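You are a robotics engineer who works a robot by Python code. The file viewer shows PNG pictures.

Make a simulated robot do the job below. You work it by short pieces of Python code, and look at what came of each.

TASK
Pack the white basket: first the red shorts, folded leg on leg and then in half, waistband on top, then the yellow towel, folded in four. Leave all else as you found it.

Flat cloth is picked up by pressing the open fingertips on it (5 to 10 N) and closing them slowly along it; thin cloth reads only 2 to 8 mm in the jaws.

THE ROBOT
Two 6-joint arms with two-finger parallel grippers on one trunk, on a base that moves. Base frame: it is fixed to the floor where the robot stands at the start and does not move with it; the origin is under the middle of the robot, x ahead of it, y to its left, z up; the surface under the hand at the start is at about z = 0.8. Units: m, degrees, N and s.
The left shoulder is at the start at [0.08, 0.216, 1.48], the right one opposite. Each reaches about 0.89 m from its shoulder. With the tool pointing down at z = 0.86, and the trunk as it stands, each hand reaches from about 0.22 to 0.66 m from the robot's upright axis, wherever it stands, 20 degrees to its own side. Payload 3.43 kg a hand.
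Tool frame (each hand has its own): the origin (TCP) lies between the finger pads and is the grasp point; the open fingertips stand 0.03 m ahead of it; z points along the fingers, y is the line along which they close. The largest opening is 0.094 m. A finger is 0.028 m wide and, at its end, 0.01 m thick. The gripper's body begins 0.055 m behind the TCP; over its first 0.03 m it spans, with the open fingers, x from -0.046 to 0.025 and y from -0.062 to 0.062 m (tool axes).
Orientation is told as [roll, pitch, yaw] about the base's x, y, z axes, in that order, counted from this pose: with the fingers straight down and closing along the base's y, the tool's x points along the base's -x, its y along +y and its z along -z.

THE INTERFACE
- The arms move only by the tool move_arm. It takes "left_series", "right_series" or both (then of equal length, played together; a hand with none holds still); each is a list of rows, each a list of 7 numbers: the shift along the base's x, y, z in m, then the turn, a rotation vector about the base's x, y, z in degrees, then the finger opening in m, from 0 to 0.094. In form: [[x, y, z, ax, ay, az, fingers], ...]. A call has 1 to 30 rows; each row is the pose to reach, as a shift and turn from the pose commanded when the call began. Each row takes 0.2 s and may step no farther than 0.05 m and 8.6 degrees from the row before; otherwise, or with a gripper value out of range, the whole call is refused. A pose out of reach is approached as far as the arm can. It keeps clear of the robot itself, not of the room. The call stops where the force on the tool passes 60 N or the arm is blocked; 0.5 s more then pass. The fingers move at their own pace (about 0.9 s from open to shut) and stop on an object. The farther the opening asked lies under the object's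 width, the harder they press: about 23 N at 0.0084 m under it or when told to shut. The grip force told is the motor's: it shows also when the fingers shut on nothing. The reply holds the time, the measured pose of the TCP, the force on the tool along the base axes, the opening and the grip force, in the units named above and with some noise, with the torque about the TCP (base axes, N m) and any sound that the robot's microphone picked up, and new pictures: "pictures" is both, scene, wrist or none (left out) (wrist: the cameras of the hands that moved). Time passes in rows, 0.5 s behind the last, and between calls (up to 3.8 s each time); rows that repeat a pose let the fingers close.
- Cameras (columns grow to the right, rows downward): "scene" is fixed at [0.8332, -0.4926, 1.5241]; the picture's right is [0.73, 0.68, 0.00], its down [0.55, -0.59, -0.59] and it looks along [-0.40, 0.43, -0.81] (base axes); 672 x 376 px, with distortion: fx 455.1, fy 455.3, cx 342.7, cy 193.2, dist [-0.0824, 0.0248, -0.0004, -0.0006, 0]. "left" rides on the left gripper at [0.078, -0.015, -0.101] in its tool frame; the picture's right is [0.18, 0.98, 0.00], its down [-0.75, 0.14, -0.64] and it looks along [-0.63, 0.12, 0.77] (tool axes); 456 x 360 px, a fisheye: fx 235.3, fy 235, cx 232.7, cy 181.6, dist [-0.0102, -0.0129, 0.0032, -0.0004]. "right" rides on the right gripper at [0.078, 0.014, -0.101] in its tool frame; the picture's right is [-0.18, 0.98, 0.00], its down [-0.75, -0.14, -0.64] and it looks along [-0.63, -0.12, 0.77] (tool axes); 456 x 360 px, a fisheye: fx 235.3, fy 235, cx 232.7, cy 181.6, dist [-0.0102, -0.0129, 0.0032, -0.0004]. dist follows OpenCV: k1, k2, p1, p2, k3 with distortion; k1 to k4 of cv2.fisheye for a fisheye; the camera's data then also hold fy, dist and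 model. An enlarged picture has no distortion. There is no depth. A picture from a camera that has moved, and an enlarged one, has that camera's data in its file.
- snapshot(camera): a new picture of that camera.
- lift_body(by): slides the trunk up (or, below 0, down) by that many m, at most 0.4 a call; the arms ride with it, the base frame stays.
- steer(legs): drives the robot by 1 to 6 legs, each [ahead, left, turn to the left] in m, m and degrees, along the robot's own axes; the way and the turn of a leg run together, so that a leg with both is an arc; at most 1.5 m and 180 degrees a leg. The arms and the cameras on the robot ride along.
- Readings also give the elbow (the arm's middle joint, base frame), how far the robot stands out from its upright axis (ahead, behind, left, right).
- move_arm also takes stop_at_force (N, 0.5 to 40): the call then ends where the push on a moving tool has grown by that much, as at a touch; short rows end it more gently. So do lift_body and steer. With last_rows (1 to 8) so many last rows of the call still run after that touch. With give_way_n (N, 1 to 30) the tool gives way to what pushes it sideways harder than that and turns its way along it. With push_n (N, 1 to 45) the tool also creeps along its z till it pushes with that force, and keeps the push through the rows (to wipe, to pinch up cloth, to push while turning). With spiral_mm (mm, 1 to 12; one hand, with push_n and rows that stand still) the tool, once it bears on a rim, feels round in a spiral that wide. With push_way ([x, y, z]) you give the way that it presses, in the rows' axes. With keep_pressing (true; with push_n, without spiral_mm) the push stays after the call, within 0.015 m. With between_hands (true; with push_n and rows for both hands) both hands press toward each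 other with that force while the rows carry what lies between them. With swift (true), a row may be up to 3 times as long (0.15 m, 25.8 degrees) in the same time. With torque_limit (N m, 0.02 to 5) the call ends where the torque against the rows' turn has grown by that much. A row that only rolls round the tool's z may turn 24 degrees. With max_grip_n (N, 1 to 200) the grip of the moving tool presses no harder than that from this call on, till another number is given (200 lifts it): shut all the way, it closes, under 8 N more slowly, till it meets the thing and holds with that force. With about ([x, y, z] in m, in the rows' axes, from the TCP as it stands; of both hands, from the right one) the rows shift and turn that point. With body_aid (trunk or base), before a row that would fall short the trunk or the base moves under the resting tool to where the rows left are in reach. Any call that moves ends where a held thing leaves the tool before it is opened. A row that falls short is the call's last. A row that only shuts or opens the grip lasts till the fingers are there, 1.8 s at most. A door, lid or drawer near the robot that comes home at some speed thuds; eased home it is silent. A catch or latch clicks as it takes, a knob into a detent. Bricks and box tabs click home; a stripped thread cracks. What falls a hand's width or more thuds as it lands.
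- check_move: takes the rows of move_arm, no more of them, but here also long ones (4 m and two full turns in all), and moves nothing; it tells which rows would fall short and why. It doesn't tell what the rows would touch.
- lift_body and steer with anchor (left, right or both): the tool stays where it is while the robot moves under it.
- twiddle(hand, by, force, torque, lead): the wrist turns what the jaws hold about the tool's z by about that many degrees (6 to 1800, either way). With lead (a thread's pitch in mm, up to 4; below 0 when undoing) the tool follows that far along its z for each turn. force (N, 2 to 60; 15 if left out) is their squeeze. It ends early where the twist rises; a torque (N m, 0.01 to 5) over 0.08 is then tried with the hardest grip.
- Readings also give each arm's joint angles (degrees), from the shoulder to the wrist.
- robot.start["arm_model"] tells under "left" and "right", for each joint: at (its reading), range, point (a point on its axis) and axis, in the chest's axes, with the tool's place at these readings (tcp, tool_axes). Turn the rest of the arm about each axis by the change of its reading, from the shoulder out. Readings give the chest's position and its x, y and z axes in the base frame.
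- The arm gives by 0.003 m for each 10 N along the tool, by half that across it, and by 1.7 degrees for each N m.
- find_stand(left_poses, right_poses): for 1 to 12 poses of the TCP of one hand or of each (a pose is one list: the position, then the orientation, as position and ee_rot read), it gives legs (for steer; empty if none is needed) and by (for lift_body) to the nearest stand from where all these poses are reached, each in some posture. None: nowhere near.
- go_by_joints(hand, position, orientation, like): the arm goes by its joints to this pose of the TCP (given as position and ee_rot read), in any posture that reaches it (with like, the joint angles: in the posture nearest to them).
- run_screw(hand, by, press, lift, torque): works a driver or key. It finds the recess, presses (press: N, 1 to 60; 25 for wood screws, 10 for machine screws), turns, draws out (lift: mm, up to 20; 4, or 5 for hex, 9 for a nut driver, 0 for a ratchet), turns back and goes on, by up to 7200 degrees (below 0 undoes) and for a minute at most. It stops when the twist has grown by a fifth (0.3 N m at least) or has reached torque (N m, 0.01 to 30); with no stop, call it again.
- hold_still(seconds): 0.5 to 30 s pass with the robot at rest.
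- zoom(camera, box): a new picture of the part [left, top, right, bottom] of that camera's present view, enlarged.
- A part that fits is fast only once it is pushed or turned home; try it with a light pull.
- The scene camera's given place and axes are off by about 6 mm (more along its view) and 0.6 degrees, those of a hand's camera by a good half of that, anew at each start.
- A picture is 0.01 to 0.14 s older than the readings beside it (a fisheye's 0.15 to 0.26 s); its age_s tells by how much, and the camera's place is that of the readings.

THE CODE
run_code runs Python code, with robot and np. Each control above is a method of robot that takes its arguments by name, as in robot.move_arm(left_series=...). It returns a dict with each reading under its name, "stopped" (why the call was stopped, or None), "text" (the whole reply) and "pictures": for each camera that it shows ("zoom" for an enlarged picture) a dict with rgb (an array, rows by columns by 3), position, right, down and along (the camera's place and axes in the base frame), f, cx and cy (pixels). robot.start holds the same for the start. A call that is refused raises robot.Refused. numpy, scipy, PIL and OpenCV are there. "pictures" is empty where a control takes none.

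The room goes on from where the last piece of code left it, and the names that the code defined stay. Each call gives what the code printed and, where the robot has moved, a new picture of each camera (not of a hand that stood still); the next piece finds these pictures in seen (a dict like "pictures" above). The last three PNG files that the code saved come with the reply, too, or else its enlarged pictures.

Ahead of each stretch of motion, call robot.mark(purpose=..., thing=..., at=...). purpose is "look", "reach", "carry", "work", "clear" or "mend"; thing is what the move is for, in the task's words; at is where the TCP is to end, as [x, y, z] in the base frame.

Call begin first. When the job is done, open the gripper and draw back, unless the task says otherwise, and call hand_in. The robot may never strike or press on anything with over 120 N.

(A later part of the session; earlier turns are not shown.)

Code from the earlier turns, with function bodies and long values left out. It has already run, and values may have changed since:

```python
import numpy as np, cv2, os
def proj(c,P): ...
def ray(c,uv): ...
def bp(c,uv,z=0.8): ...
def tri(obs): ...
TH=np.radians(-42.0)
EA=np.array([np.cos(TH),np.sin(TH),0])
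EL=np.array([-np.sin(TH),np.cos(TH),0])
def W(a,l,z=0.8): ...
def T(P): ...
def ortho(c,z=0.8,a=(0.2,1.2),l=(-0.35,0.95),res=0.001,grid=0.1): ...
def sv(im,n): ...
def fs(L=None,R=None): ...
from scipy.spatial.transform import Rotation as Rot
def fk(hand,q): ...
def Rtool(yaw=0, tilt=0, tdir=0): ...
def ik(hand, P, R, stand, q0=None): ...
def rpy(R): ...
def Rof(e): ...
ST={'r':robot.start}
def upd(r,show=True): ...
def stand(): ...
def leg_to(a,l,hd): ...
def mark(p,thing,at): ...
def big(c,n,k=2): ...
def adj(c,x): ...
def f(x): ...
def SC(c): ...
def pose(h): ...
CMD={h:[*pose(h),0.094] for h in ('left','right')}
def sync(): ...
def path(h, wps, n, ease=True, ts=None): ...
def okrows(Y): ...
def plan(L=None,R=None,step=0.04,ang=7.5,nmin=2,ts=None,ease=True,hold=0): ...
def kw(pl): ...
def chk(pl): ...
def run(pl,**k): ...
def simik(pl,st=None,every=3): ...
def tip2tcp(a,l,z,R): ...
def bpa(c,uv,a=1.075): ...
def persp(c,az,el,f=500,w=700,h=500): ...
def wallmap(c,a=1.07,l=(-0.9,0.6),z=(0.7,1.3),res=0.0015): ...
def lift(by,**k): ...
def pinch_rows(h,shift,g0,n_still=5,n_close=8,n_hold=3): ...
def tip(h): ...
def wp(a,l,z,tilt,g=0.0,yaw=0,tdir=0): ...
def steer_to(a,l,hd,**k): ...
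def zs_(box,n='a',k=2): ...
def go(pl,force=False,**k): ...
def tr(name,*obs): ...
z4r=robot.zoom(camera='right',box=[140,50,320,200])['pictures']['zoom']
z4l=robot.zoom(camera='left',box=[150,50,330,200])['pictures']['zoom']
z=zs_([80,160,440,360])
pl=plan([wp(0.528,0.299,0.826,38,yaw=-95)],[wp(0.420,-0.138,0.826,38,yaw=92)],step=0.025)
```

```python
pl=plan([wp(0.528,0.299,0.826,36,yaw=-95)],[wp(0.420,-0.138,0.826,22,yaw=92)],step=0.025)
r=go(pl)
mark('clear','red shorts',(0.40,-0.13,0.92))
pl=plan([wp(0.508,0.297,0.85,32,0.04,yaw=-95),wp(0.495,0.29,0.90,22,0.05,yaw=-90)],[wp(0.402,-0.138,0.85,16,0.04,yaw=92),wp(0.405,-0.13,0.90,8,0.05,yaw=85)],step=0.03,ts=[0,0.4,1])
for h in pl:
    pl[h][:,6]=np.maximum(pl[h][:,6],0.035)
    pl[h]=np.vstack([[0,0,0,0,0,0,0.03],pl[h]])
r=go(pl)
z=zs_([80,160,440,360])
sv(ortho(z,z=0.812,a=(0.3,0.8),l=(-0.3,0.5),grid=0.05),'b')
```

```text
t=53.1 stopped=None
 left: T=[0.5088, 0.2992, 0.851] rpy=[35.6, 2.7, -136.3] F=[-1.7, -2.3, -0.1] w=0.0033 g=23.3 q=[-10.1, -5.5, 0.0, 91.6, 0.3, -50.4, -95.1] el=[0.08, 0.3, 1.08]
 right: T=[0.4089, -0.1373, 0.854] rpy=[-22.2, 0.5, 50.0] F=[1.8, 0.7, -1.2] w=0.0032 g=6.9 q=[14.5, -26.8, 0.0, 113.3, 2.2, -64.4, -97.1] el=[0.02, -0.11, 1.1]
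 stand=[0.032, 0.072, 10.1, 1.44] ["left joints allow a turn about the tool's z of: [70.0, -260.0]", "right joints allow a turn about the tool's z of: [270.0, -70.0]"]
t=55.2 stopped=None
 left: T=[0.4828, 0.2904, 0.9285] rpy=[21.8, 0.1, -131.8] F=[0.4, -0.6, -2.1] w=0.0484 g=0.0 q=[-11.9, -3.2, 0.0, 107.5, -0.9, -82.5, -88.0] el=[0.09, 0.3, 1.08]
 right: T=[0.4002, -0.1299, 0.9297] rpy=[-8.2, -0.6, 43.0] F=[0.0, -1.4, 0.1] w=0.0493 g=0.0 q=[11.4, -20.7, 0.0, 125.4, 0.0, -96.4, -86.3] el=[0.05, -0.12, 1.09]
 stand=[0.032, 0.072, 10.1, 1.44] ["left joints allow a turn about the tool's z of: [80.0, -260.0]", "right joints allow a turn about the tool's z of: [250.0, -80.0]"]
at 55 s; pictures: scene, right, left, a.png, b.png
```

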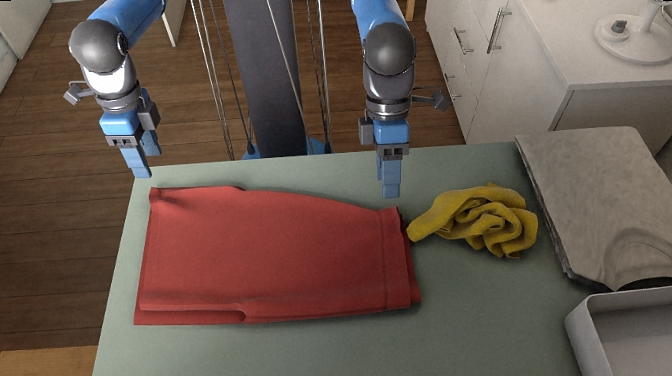

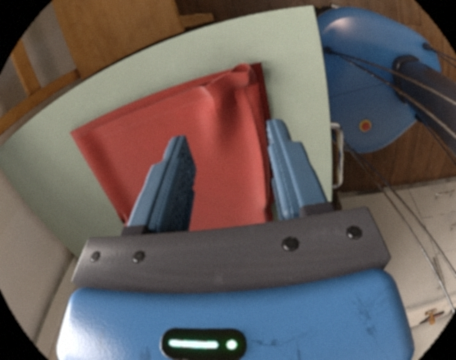

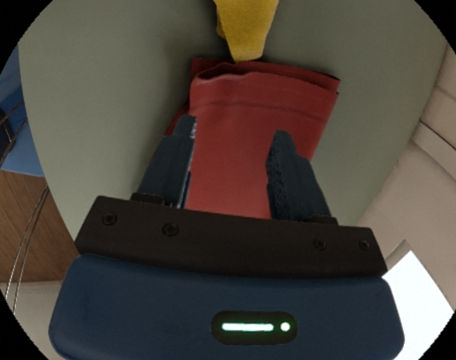

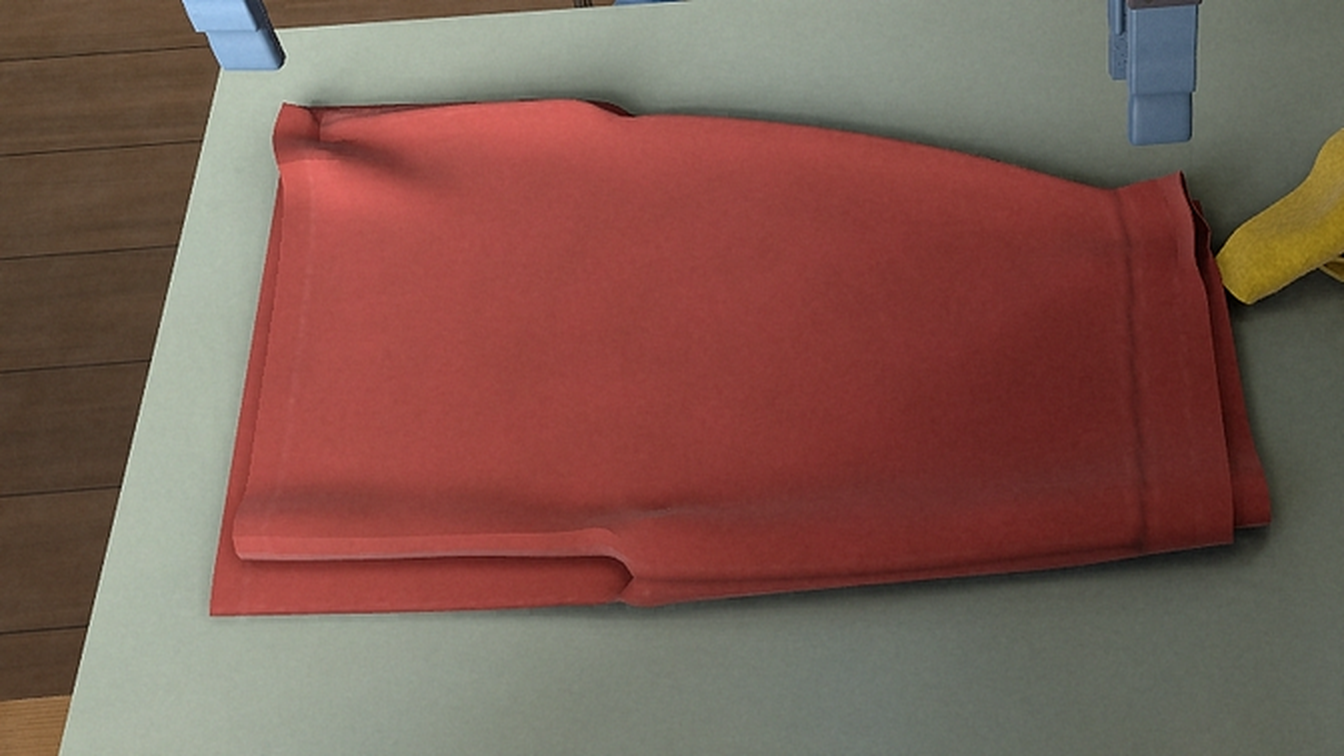

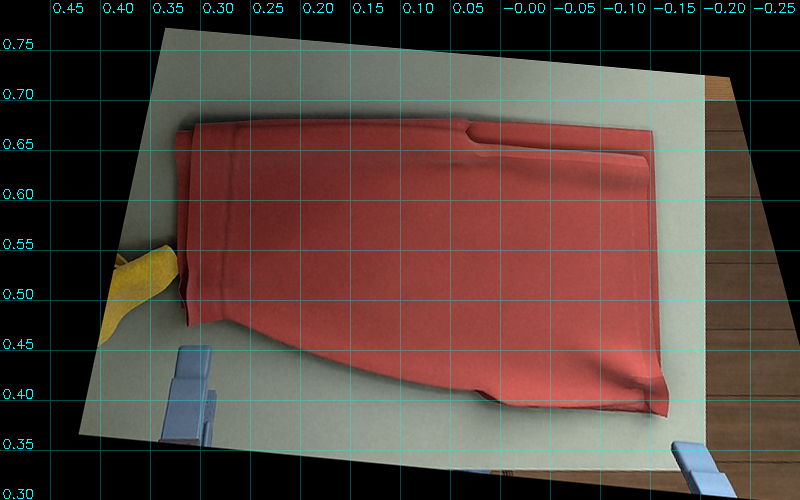

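```python
def arm_pts(hand,q,st):
    C=W(st[0],st[1],st[3]); Rc=Rot.from_euler('z',np.radians(st[2])+TH).as_matrix()
    p,R,pts=fk(hand,q); 
    seg=[pts[1],pts[3],pts[5],p-0.06*R[:,2]]
    out=[]
    for a,b in zip(seg[:-1],seg[1:]): out+= [a+(b-a)*u for u in np.linspace(0,1,12)]
    return np.array(out)@Rc.T+C
def both(st,Lw,Rw,q0=None,pr=True):
    el,ql,ell=ik('left',Lw[0],Lw[1],st,None if q0 is None else q0[0]); er,qr,elr=ik('right',Rw[0],Rw[1],st,None if q0 is None else q0[1])
    A=arm_pts('left',ql,st); B=arm_pts('right',qr,st); d=np.linalg.norm(A[:,None]-B[None],axis=2).min()
    if pr: print(np.round(st,2).tolist(),'err',round(el,3),round(er,3),'gap',round(d,3),ql.round(0).astype(int).tolist(),qr.round(0).astype(int).tolist(),'elz',ell.round(2).tolist(),elr.round(2).tolist())
    return ql,qr
q0=([-30,20,0,70,0,-90,20],[-10,30,0,50,0,-80,-120])
for st in [(0.032,0.072,10,1.44),(0.08,0.03,25,1.44),(0.08,-0.02,25,1.44),(0.10,-0.05,30,1.44),(0.10,-0.05,30,1.50),(0.12,-0.02,30,1.50)]:
    both(st,wp(0.455,0.082,0.808,0,yaw=0),wp(0.645,0.082,0.808,0,yaw=179),q0)
    both(st,wp(0.455,0.082,1.05,0,yaw=0),wp(0.645,0.082,1.05,0,yaw=179),q0)
print('basket')
q1=([-10,20,0,70,0,-90,-90],[-10,30,0,50,0,-80,-60])
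for st in [(0.17,0.5,10,1.36),(0.17,0.45,10,1.34),(0.17,0.45,5,1.34)]:
    for a,z_,t in ((1.0,1.05,60),(0.88,0.94,35),(0.77,0.835,5)):
        both(st,wp(a,0.797,z_,t,yaw=-90),wp(a,0.607,z_,t,yaw=90),q1)
fs([(1.0,0.797,1.06,*rpy(Rtool(-90,60))),(0.77,0.797,0.865,*rpy(Rtool(-90,5)))],[(1.0,0.607,1.06,*rpy(Rtool(90,60))),(0.77,0.607,0.865,*rpy(Rtool(90,5)))])
```

```text
[0.03, 0.07, 10.0, 1.44] err 0.0 0.0 gap 0.103 [-40, 14, 0, 73, 0, -87, 30] [-13, 37, 0, 36, 0, -73, -156] elz [0.18, 0.24, 1.1] [0.38, -0.03, 1.17]
[0.03, 0.07, 10.0, 1.44] err 0.046 0.013 gap 0.088 [-40, 15, 0, 111, 0, -115, 30] [-13, 35, 0, 82, 0, -115, -156] elz [0.19, 0.23, 1.1] [0.37, -0.03, 1.16]
[0.08, 0.03, 25.0, 1.44] err 0.0 0.0 gap 0.095 [-49, 13, 0, 74, 0, -87, 24] [-3, 17, 0, 69, 0, -86, -151] elz [0.17, 0.21, 1.1] [0.37, -0.07, 1.1]
[0.08, 0.03, 25.0, 1.44] err 0.048 0.043 gap 0.1 [-49, 14, 0, 112, 0, -115, 24] [-3, 18, 0, 107, 0, -115, -151] elz [0.17, 0.21, 1.1] [0.37, -0.06, 1.11]
[0.08, -0.02, 25.0, 1.44] err 0.0 0.0 gap 0.111 [-43, 10, 0, 79, 0, -88, 18] [-8, 22, 0, 61, 0, -83, -146] elz [0.15, 0.18, 1.09] [0.39, -0.09, 1.12]
[0.08, -0.02, 25.0, 1.44] err 0.051 0.036 gap 0.119 [-43, 11, 0, 116, 0, -115, 18] [-8, 23, 0, 100, 0, -115, -146] elz [0.16, 0.18, 1.09] [0.39, -0.08, 1.12]
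[0.1, -0.05, 30.0, 1.44] err 0.0 0.0 gap 0.119 [-44, 8, 0, 81, 0, -89, 14] [-7, 18, 0, 67, 0, -85, -142] elz [0.15, 0.16, 1.09] [0.4, -0.11, 1.11]
[0.1, -0.05, 30.0, 1.44] err 0.052 0.041 gap 0.13 [-44, 9, 0, 118, 0, -115, 14] [-7, 20, 0, 105, 0, -115, -142] elz [0.15, 0.15, 1.09] [0.4, -0.1, 1.11]
[0.1, -0.05, 30.0, 1.5] err 0.0 0.0 gap 0.132 [-44, 11, 0, 66, 0, -77, 14] [-7, 22, 0, 49, 0, -71, -142] elz [0.16, 0.15, 1.15] [0.41, -0.09, 1.18]
[0.1, -0.05, 30.0, 1.5] err 0.019 0.007 gap 0.122 [-44, 10, 0, 110, 0, -115, 14] [-7, 20, 0, 97, 0, -115, -142] elz [0.16, 0.15, 1.15] [0.4, -0.1, 1.17]
[0.12, -0.02, 30.0, 1.5] err 0.0 0.0 gap 0.124 [-48, 9, 0, 69, 0, -78, 18] [-6, 15, 0, 60, 0, -75, -143] elz [0.17, 0.18, 1.15] [0.4, -0.09, 1.16]
[0.12, -0.02, 30.0, 1.5] err 0.021 0.015 gap 0.118 [-48, 8, 0, 112, 0, -115, 18] [-6, 14, 0, 105, 0, -115, -143] elz [0.16, 0.18, 1.15] [0.4, -0.1, 1.16]
basket
[0.17, 0.5, 10.0, 1.36] err 0.0 0.0 gap 0.189 [-3, 43, 0, 62, 8, -46, -99] [-21, 44, 0, 60, -34, -53, -52] elz [0.48, 0.76, 1.12] [0.52, 0.44, 1.13]
[0.17, 0.5, 10.0, 1.36] err 0.0 0.0 gap 0.188 [-2, 32, 0, 75, 5, -73, -98] [-24, 35, 0, 71, -19, -76, -57] elz [0.43, 0.76, 1.07] [0.48, 0.43, 1.08]
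[0.17, 0.5, 10.0, 1.36] err 0.0 0.0 gap 0.188 [-3, 32, 0, 64, 1, -91, -97] [-23, 35, 0, 60, -3, -90, -57] elz [0.43, 0.76, 1.07] [0.48, 0.43, 1.08]
[0.17, 0.45, 10.0, 1.34] err 0.0 0.0 gap 0.186 [2, 45, 0, 62, 14, -48, -105] [-25, 51, 0, 51, -38, -54, -46] elz [0.49, 0.73, 1.11] [0.54, 0.43, 1.14]
[0.17, 0.45, 10.0, 1.34] err 0.0 0.0 gap 0.186 [3, 35, 0, 75, 8, -75, -102] [-28, 41, 0, 64, -21, -76, -52] elz [0.44, 0.73, 1.06] [0.49, 0.41, 1.09]
[0.17, 0.45, 10.0, 1.34] err 0.0 0.0 gap 0.186 [3, 34, 0, 65, 1, -93, -103] [-27, 41, 0, 52, -3, -89, -53] elz [0.44, 0.73, 1.06] [0.5, 0.41, 1.09]
[0.17, 0.45, 5.0, 1.34] err 0.0 0.0 gap 0.186 [7, 42, 0, 68, 14, -51, -105] [-30, 56, 0, 40, -41, -49, -42] elz [0.49, 0.73, 1.09] [0.53, 0.43, 1.17]
[0.17, 0.45, 5.0, 1.34] err 0.0 0.0 gap 0.186 [9, 31, 0, 80, 8, -77, -103] [-32, 45, 0, 56, -21, -73, -51] elz [0.45, 0.72, 1.05] [0.49, 0.41, 1.11]
[0.17, 0.45, 5.0, 1.34] err 0.0 0.0 gap 0.185 [9, 30, 0, 70, 1, -96, -103] [-32, 46, 0, 42, -3, -84, -53] elz [0.44, 0.72, 1.05] [0.5, 0.42, 1.12]
{'stopped': None, 'text': 'legs: [[0.225, 0.375, 0.0]]\nby: -0.2', 'legs': [[0.225, 0.375, 0.0]], 'by': -0.2}
at 55 s; pictures: scene
```

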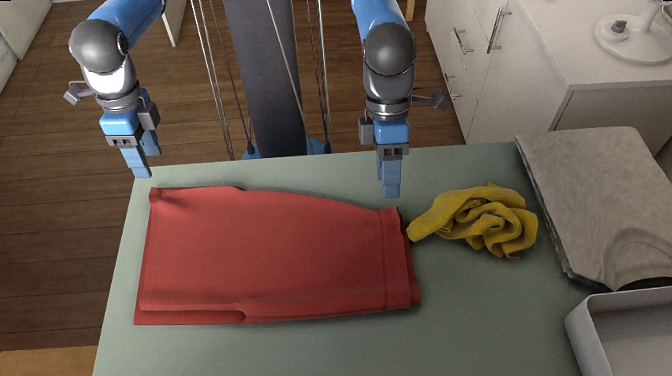

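```python
st=stand()
for t in (0,12,18):
    both(st,wp(0.45,0.082,0.808,t,yaw=0),wp(0.652,0.082,0.808,0,yaw=179),q0)
pl=plan([wp(0.452,0.12,0.90,15,0.06,yaw=-12),wp(0.452,0.082,0.85,15,0.06,yaw=0),wp(0.452,0.082,0.816,15,0.06,yaw=0)],
        [wp(0.61,0.04,0.90,0,0.06,yaw=165),wp(0.648,0.082,0.85,0,0.06,yaw=179.5),wp(0.648,0.082,0.816,0,0.06,yaw=179.5)],ts=[0,0.62,0.86,1])
chk(pl)
def simboth(pl,st=None,every=3):
    st=st or stand(); q=(ST['r']['left_joint angles'],ST['r']['right_joint angles']); n=len(pl['left'])
    for i in list(range(every-1,n-1,every))+[n-1]:
        w=[(CMD[h][0]+pl[h][i][:3],Rot.from_rotvec(pl[h][i][3:6],degrees=True).as_matrix()@CMD[h][1]) for h in ('left','right')]
        q=both(st,w[0],w[1],q)
simboth(pl)
zq=robot.zoom(camera='right',box=[280,0,456,200])['pictures']['zoom']; big(zq,'a')
```

```text
[0.03, 0.07, 10.1, 1.44] err 0.0 0.0 gap 0.112 [-40, 13, 0, 74, 0, -87, 30] [-12, 39, 0, 31, 0, -71, -157] elz [0.18, 0.24, 1.1] [0.39, -0.03, 1.18]
[0.03, 0.07, 10.1, 1.44] err 0.0 0.0 gap 0.143 [-44, 6, 0, 82, -7, -78, 34] [-12, 39, 0, 31, 0, -71, -157] elz [0.14, 0.26, 1.08] [0.39, -0.03, 1.18]
[0.03, 0.07, 10.1, 1.44] err 0.0 0.0 gap 0.161 [-46, 3, 0, 84, -11, -73, 37] [-12, 39, 0, 31, 0, -71, -157] elz [0.12, 0.27, 1.08] [0.39, -0.03, 1.18]
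22 rows: every row is in reach
[0.03, 0.07, 10.1, 1.44] err 0.0 0.0 gap 0.358 [-17, -3, 0, 108, -3, -84, -67] [5, -13, 0, 119, 0, -100, -96] elz [0.09, 0.3, 1.08] [0.11, -0.13, 1.08]
[0.03, 0.07, 10.1, 1.44] err 0.0 0.0 gap 0.279 [-25, -3, 0, 108, -6, -88, -40] [-1, -2, 0, 109, 0, -103, -110] elz [0.09, 0.29, 1.08] [0.17, -0.12, 1.08]
[0.03, 0.07, 10.1, 1.44] err 0.0 0.0 gap 0.217 [-32, -1, 0, 106, -7, -90, -12] [-6, 9, 0, 96, 0, -103, -126] elz [0.1, 0.29, 1.08] [0.24, -0.1, 1.09]
[0.03, 0.07, 10.1, 1.44] err 0.0 0.0 gap 0.164 [-38, 1, 0, 104, -7, -92, 10] [-9, 19, 0, 82, 0, -101, -141] elz [0.11, 0.28, 1.08] [0.29, -0.08, 1.11]
[0.03, 0.07, 10.1, 1.44] err 0.0 0.0 gap 0.122 [-42, 3, 0, 99, -8, -90, 27] [-11, 28, 0, 66, 0, -94, -152] elz [0.12, 0.27, 1.08] [0.34, -0.05, 1.14]
[0.03, 0.07, 10.1, 1.44] err 0.0 0.0 gap 0.118 [-44, 5, 0, 91, -8, -83, 34] [-12, 33, 0, 49, 0, -83, -157] elz [0.13, 0.26, 1.08] [0.36, -0.04, 1.16]
[0.03, 0.07, 10.1, 1.44] err 0.0 0.0 gap 0.134 [-44, 5, 0, 86, -9, -78, 35] [-12, 36, 0, 41, 0, -76, -157] elz [0.13, 0.26, 1.08] [0.37, -0.03, 1.17]
[0.03, 0.07, 10.1, 1.44] err 0.0 0.0 gap 0.138 [-44, 5, 0, 85, -9, -77, 35] [-12, 36, 0, 38, 0, -75, -157] elz [0.13, 0.26, 1.08] [0.37, -0.03, 1.17]
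at 55 s; pictures: scene, a.png
```

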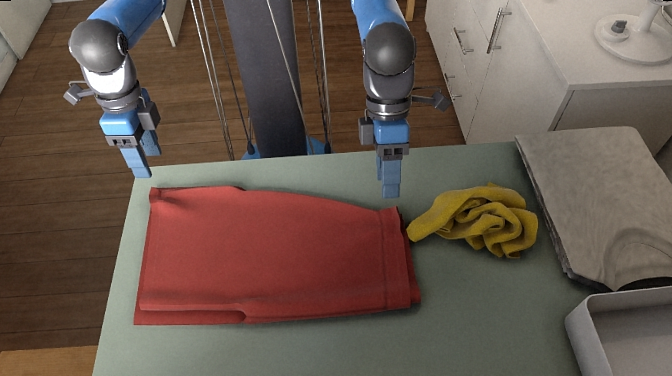

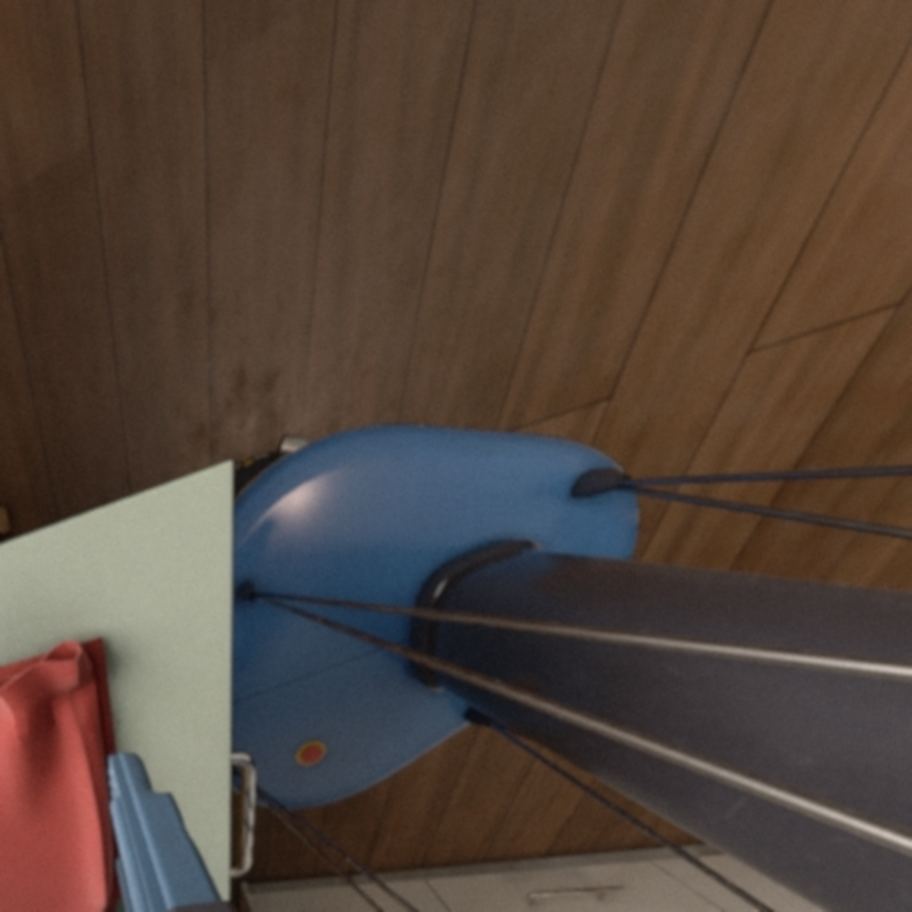

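```python
pl=plan([wp(0.455,0.12,0.90,20,0.062,yaw=-12),wp(0.457,0.082,0.85,20,0.062,yaw=0),wp(0.457,0.082,0.820,20,0.062,yaw=0)],
        [wp(0.61,0.04,0.90,0,0.062,yaw=165),wp(0.646,0.082,0.85,0,0.062,yaw=179.5),wp(0.646,0.082,0.815,0,0.062,yaw=179.5)],ts=[0,0.64,0.87,1])
mark('reach','red shorts, middle line',(0.646,0.082,0.845))
r=go(pl)
mark('work','red shorts, pinch at the middle',(0.646,0.082,0.838))
pl={h:pinch_rows(h,np.zeros(3),0.062,4,9,3) for h in ('left','right')}
r=run(pl,push_n=8,push_way=[0,0,-1])
z4r=robot.zoom(camera='right',box=[120,20,340,200])['pictures']['zoom']
z4l=robot.zoom(camera='left',box=[130,20,350,200])['pictures']['zoom']
z=zs_([100,160,440,360],'c'); big(z4r,'a');big(z4l,'b')
```

```text
t=59.9 stopped=None
 left: T=[0.4455, 0.0822, 0.8488] rpy=[0.2, -19.9, -41.9] F=[1.0, -0.7, 0.3] w=0.0624 g=0.1 q=[-45.9, 3.1, 0.0, 86.5, -12.2, -73.8, 37.8] el=[0.12, 0.27, 1.08]
 right: T=[0.646, 0.0821, 0.8453] rpy=[-0.2, -0.1, 137.5] F=[-0.7, -2.3, 0.9] w=0.0613 g=0.0 q=[-12.4, 35.8, 0.0, 39.3, 0.2, -75.1, -157.2] el=[0.37, -0.03, 1.17]
 stand=[0.032, 0.072, 10.1, 1.44] ["left joints allow a turn about the tool's z of: [210.0, -130.0]", "right joints allow a turn about the tool's z of: [330.0, -10.0]"]
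t=66.8 stopped=None
 left: T=[0.4458, 0.0811, 0.8367] rpy=[-0.4, -20.4, -41.7] F=[1.6, -2.1, 6.3] w=0.0061 g=15.5 q=[-45.9, 3.3, 0.0, 83.9, -12.2, -70.7, 38.4] el=[0.12, 0.27, 1.08]
 right: T=[0.6458, 0.0826, 0.8344] rpy=[-0.3, 0.3, 137.6] F=[-0.2, -0.6, 8.0] w=0.004 g=15.9 q=[-12.4, 37.5, 0.0, 33.9, 0.2, -71.1, -157.2] el=[0.38, -0.03, 1.18]
 stand=[0.032, 0.072, 10.1, 1.44] ["left joints allow a turn about the tool's z of: [210.0, -130.0]", "right joints allow a turn about the tool's z of: [330.0, -10.0]"]
 resync left 0.0116
 resync right 0.0106
at 67 s; pictures: scene, right, left, c.png, a.png, b.png
```

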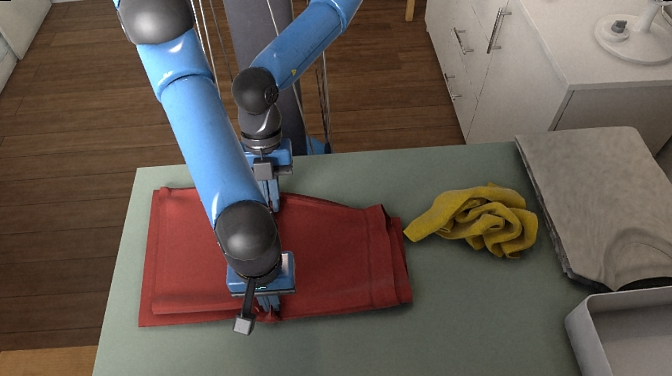

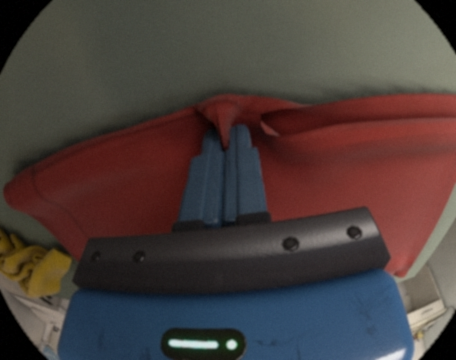

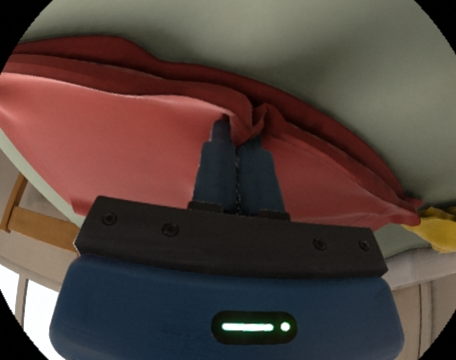

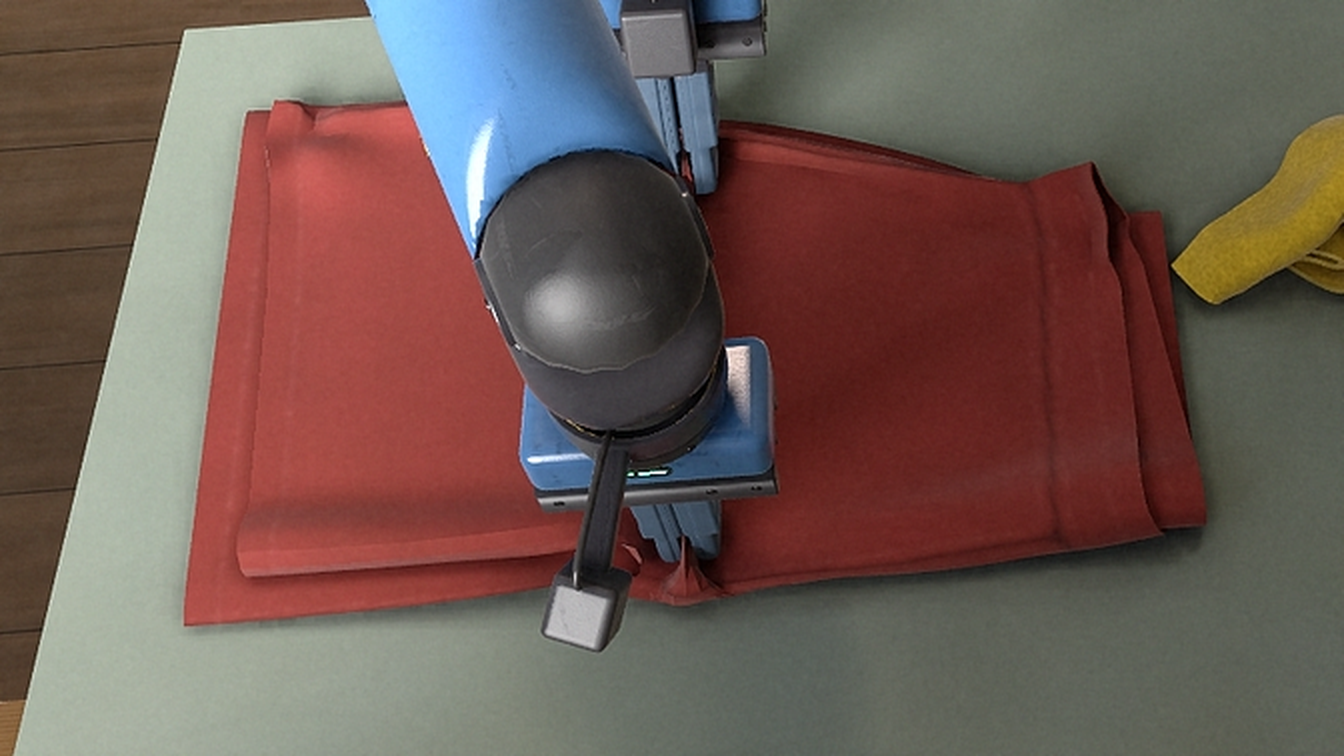

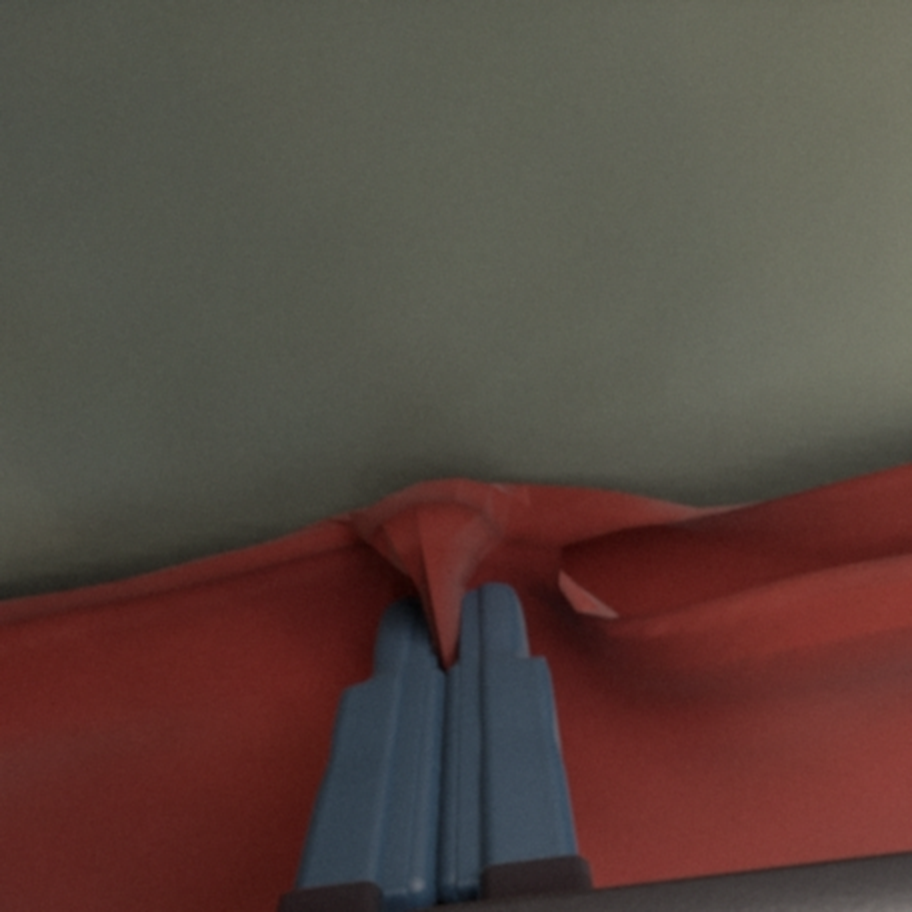

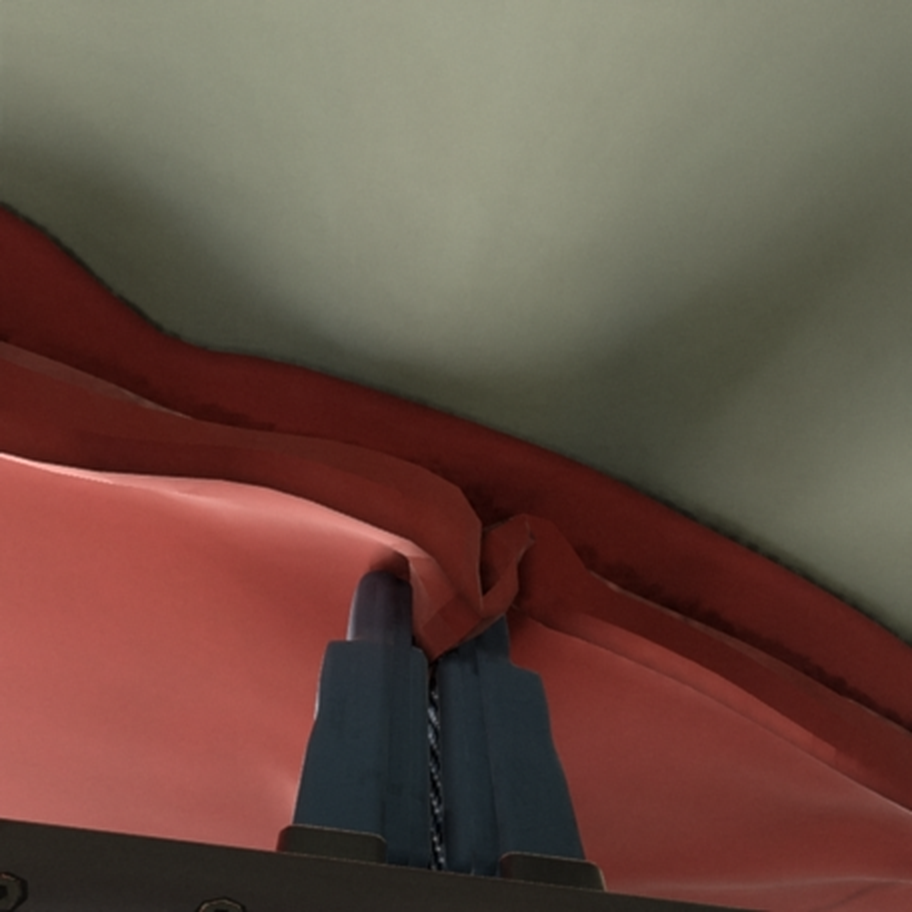

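```python
mark('mend','red shorts, smooth the pinch out',(0.646,0.082,0.835))
for h in CMD: CMD[h][2]=0.0
rows=np.array([[0,0,0,0,0,0,g] for g in np.r_[np.linspace(0.014,0.068,8),0.068]])
r=run({'left':rows,'right':rows},push_n=6,push_way=[0,0,-1])
z4r=robot.zoom(camera='right',box=[120,20,340,200])['pictures']['zoom']
z4l=robot.zoom(camera='left',box=[130,20,350,200])['pictures']['zoom']
z=zs_([100,160,440,360],'c'); big(z4l,'b')
sv(ortho(z,z=0.808,a=(0.3,0.8),l=(-0.3,0.5),grid=0.05),'a')
```

```text
t=70.2 stopped=None
 left: T=[0.4457, 0.0816, 0.8369] rpy=[-0.1, -20.1, -41.8] F=[-1.1, 0.0, 5.7] w=0.0672 g=0.1 q=[-45.9, 3.4, 0.0, 83.9, -12.3, -71.2, 38.3] el=[0.12, 0.27, 1.08]
 right: T=[0.6457, 0.0833, 0.8351] rpy=[-0.4, 0.3, 137.5] F=[1.1, 2.1, 6.7] w=0.0669 g=0.0 q=[-12.4, 37.2, 0.0, 34.6, 0.3, -71.4, -157.1] el=[0.38, -0.03, 1.17]
 stand=[0.032, 0.072, 10.1, 1.44] ["left joints allow a turn about the tool's z of: [210.0, -130.0]", "right joints allow a turn about the tool's z of: [330.0, -10.0]"]
 resync left 0.0005
 resync right 0.0011
at 70 s; pictures: scene, right, left, c.png, b.png, a.png
```

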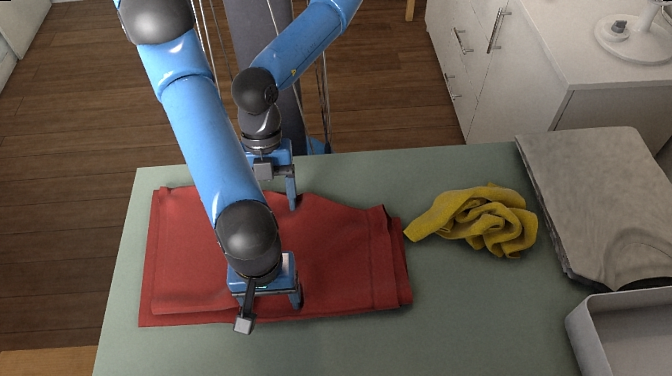

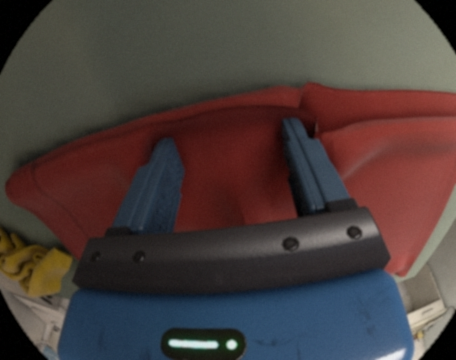

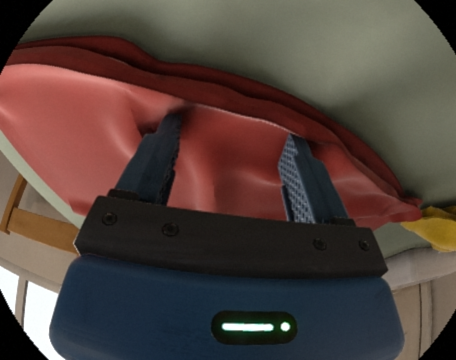

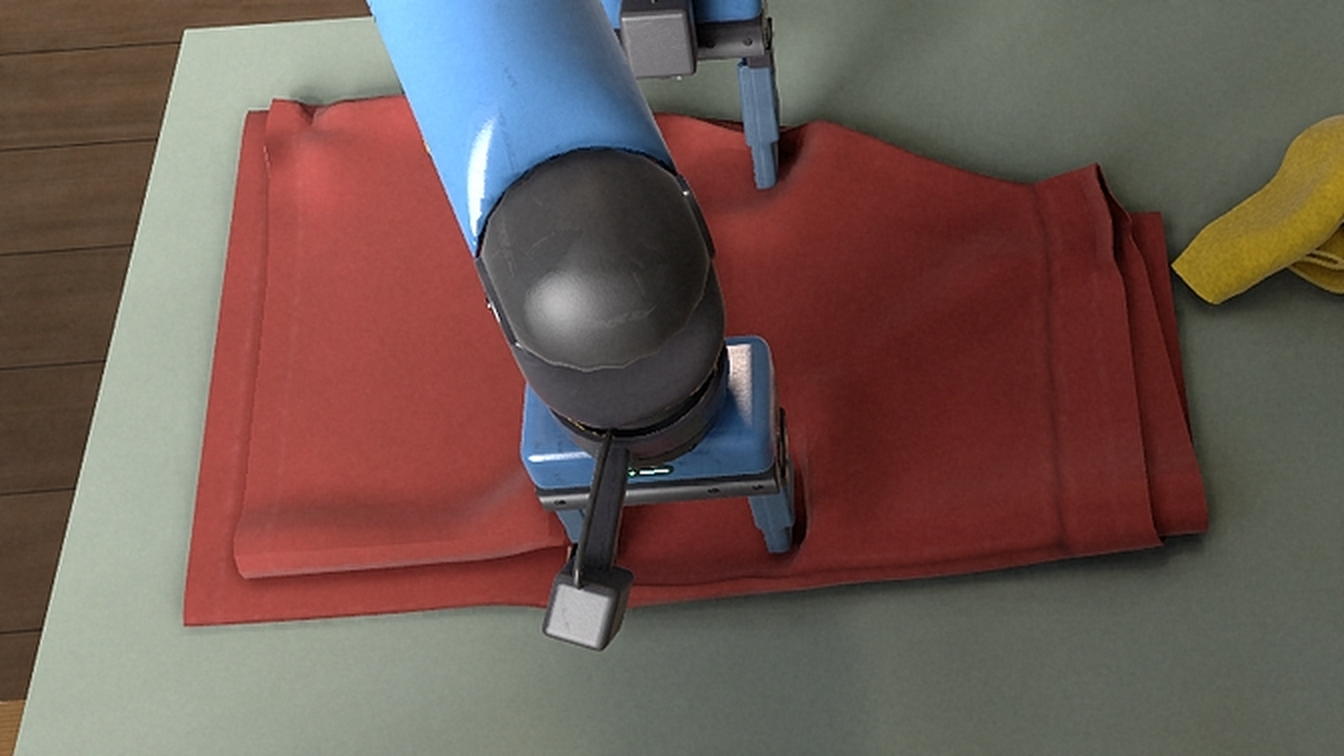

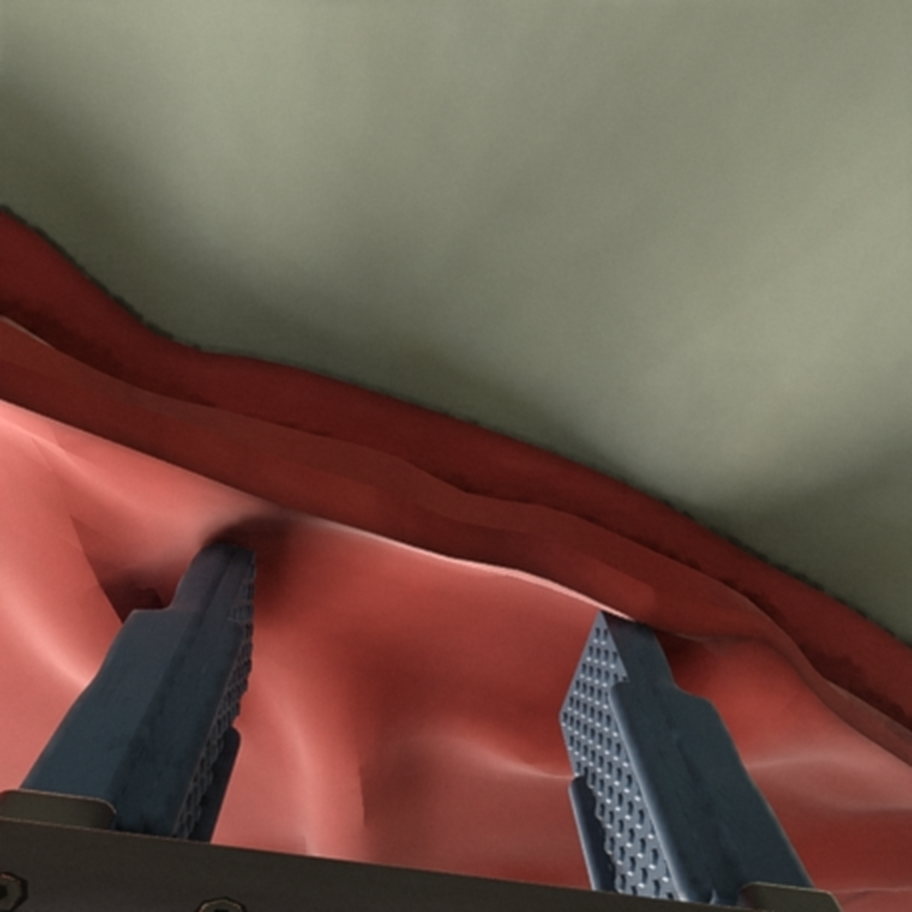

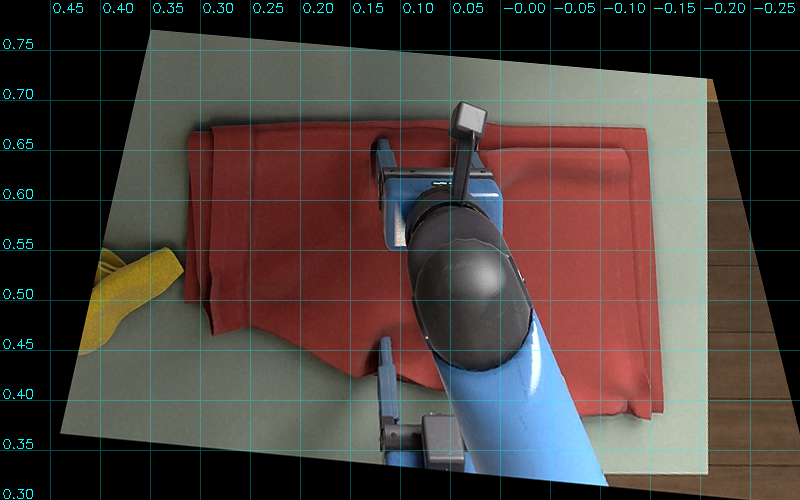

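```python
def spheres(hand,q,st):
    C=W(st[0],st[1],st[3]); Rc=Rot.from_euler('z',np.radians(st[2])+TH).as_matrix()
    p,R,pts=fk(hand,q); S=[]
    for u in np.linspace(0,1,7): S.append([*(pts[1]+(pts[3]-pts[1])*u),0.052])
    for u in np.linspace(0,1,10): S.append([*(pts[3]+(pts[5]-pts[3])*u),0.046])
    S.append([*pts[5],0.058])
    s=-1 if hand=='left' else 1
    for v,r_ in [((0,0,-0.16),0.045),((0,0,-0.125),0.042),((0,0.04,-0.085),0.032),((0,-0.04,-0.085),0.032),((-0.025,0,-0.085),0.03),((0.085,0.015*s,-0.112),0.026),((0.06,0.01*s,-0.135),0.015),((0,0,-0.03),0.03),((0,0,0.015),0.02)]:
        S.append([*(p+R@np.array(v)),r_])
    S=np.array(S); S[:,:3]=S[:,:3]@Rc.T+C; return S
def both(st,Lw,Rw,q0=None,pr=True):
    el,ql,ell=ik('left',Lw[0],Lw[1],st,None if q0 is None else q0[0]); er,qr,elr=ik('right',Rw[0],Rw[1],st,None if q0 is None else q0[1])
    A=spheres('left',ql,st); B=spheres('right',qr,st); D=np.linalg.norm(A[:,None,:3]-B[None,:,:3],axis=2)-A[:,None,3]-B[None,:,3]
    if pr: print(np.round(st,2).tolist(),'err',round(el,3),round(er,3),'clr',round(D.min(),3),np.unravel_index(D.argmin(),D.shape)[0].item(),np.unravel_index(D.argmin(),D.shape)[1].item(),ql.round(0).astype(int).tolist(),qr.round(0).astype(int).tolist(),'el',ell.round(2).tolist(),elr.round(2).tolist())
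    return ql,qr
def wq(a,l,z,yaw,lean=0,side=0,g=0.0):
    # lean: fingers toward +a ; side: fingers toward +l (applied last)
    R=Rot.from_rotvec(EA*np.radians(side)).as_matrix()@Rtool(yaw,lean); return (tip2tcp(a,l,z,R),R,g)
print(wq(0,0,0,0,0,30)[1][:,2]@EL)
q2=([0,20,0,70,0,-90,130],[-30,20,0,70,0,-90,40])
for st in [(0.10,0.42,-30,1.44),(0.10,0.45,-30,1.44),(0.08,0.45,-25,1.44)]:
    both(st,wq(0.652,0.29,0.808,-180,-8),wq(0.512,0.29,0.808,20,14),q2)
    both(st,wq(0.652,0.29,0.90,-180,-8),wq(0.512,0.29,0.90,20,14),q2)
    both(st,wq(0.652,0.19,0.98,-180,-8,0),wq(0.512,0.19,0.98,20,14,0),q2)
for st in [(0.10,0.20,-30,1.44),(0.10,0.22,-30,1.44)]:
    both(st,wq(0.652,-0.03,0.98,-180,-8,10),wq(0.512,-0.03,0.98,20,14,10),q2)
    both(st,wq(0.652,-0.12,0.835,-180,-8,20),wq(0.512,-0.12,0.835,20,14,20),q2)
    both(st,wq(0.645,0.06,0.81,-180,0,0),wq(0.455,0.06,0.81,0,10,0),q2)
```

```text
0.5
[0.1, 0.42, -30.0, 1.44] err 0.103 0.0 clr 0.126 22 22 [6, 48, 0, 2, 25, -62, 172] [-44, 8, 0, 79, -3, -74, -6] el [0.55, 0.45, 1.23] [0.15, 0.21, 1.09]
[0.1, 0.42, -30.0, 1.44] err 0.137 0.0 clr 0.071 10 17 [5, 23, 0, 72, 11, -103, 172] [-44, 8, 0, 96, -3, -90, -7] el [0.44, 0.49, 1.12] [0.15, 0.21, 1.09]
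[0.1, 0.42, -30.0, 1.44] err 0.171 0.0 clr 0.1 10 17 [-6, 39, 0, 60, 8, -108, 172] [-29, 10, 0, 109, 0, -104, -20] el [0.49, 0.42, 1.18] [0.16, 0.19, 1.09]
[0.1, 0.45, -30.0, 1.44] err 0.106 0.0 clr 0.122 22 22 [3, 48, 0, 2, 28, -60, 172] [-40, 7, 0, 80, -2, -74, -10] el [0.54, 0.46, 1.23] [0.14, 0.24, 1.09]
[0.1, 0.45, -30.0, 1.44] err 0.145 0.0 clr 0.087 10 17 [3, 29, 0, 62, 14, -99, 172] [-40, 7, 0, 97, -2, -90, -11] el [0.46, 0.5, 1.14] [0.14, 0.24, 1.09]
[0.1, 0.45, -30.0, 1.44] err 0.157 0.0 clr 0.144 9 17 [-4, 64, 0, 2, 26, -80, 172] [-25, 10, 0, 109, 1, -104, -24] el [0.56, 0.4, 1.32] [0.16, 0.22, 1.09]
[0.08, 0.45, -25.0, 1.44] err 0.102 0.0 clr 0.106 22 22 [-2, 50, 0, 2, 28, -57, 172] [-35, 8, 0, 80, -2, -74, -10] el [0.51, 0.48, 1.23] [0.14, 0.24, 1.09]
[0.08, 0.45, -25.0, 1.44] err 0.123 0.0 clr 0.121 10 17 [-2, 58, 0, 2, 24, -73, 172] [-35, 7, 0, 97, -2, -90, -10] el [0.53, 0.47, 1.28] [0.14, 0.24, 1.09]
[0.08, 0.45, -25.0, 1.44] err 0.149 0.0 clr 0.135 20 22 [-9, 65, 0, 2, 26, -76, 172] [-21, 10, 0, 109, 1, -104, -24] el [0.53, 0.42, 1.32] [0.16, 0.21, 1.09]
[0.1, 0.2, -30.0, 1.44] err 0.176 0.0 clr 0.092 12 17 [-11, 37, 0, 67, -8, -115, 172] [-24, 10, 0, 108, 12, -104, -21] el [0.46, 0.18, 1.17] [0.16, -0.04, 1.09]
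[0.1, 0.2, -30.0, 1.44] err 0.194 0.0 clr 0.103 20 22 [-11, 54, 0, 2, 27, -53, 172] [-6, 12, 0, 76, 24, -84, -43] el [0.52, 0.14, 1.25] [0.16, -0.07, 1.09]
[0.1, 0.2, -30.0, 1.44] err 0.128 0.0 clr 0.105 10 17 [6, 21, 0, 56, 21, -76, 172] [-44, 1, 0, 89, -2, -80, 14] el [0.43, 0.28, 1.11] [0.11, -0.02, 1.08]
[0.1, 0.22, -30.0, 1.44] err 0.182 0.0 clr 0.097 20 22 [-12, 40, 0, 63, -6, -114, 172] [-21, 10, 0, 107, 12, -105, -23] el [0.47, 0.19, 1.19] [0.16, -0.02, 1.09]
[0.1, 0.22, -30.0, 1.44] err 0.199 0.0 clr 0.102 20 22 [-12, 54, 0, 2, 29, -51, 172] [-4, 14, 0, 74, 24, -84, -45] el [0.51, 0.16, 1.25] [0.17, -0.06, 1.1]
[0.1, 0.22, -30.0, 1.44] err 0.117 0.0 clr 0.147 10 17 [2, 47, 0, 2, 28, -55, 172] [-41, 1, 0, 89, -2, -80, 11] el [0.53, 0.23, 1.22] [0.1, 0.0, 1.08]
at 70 s; pictures: none, as the robot has not moved
```

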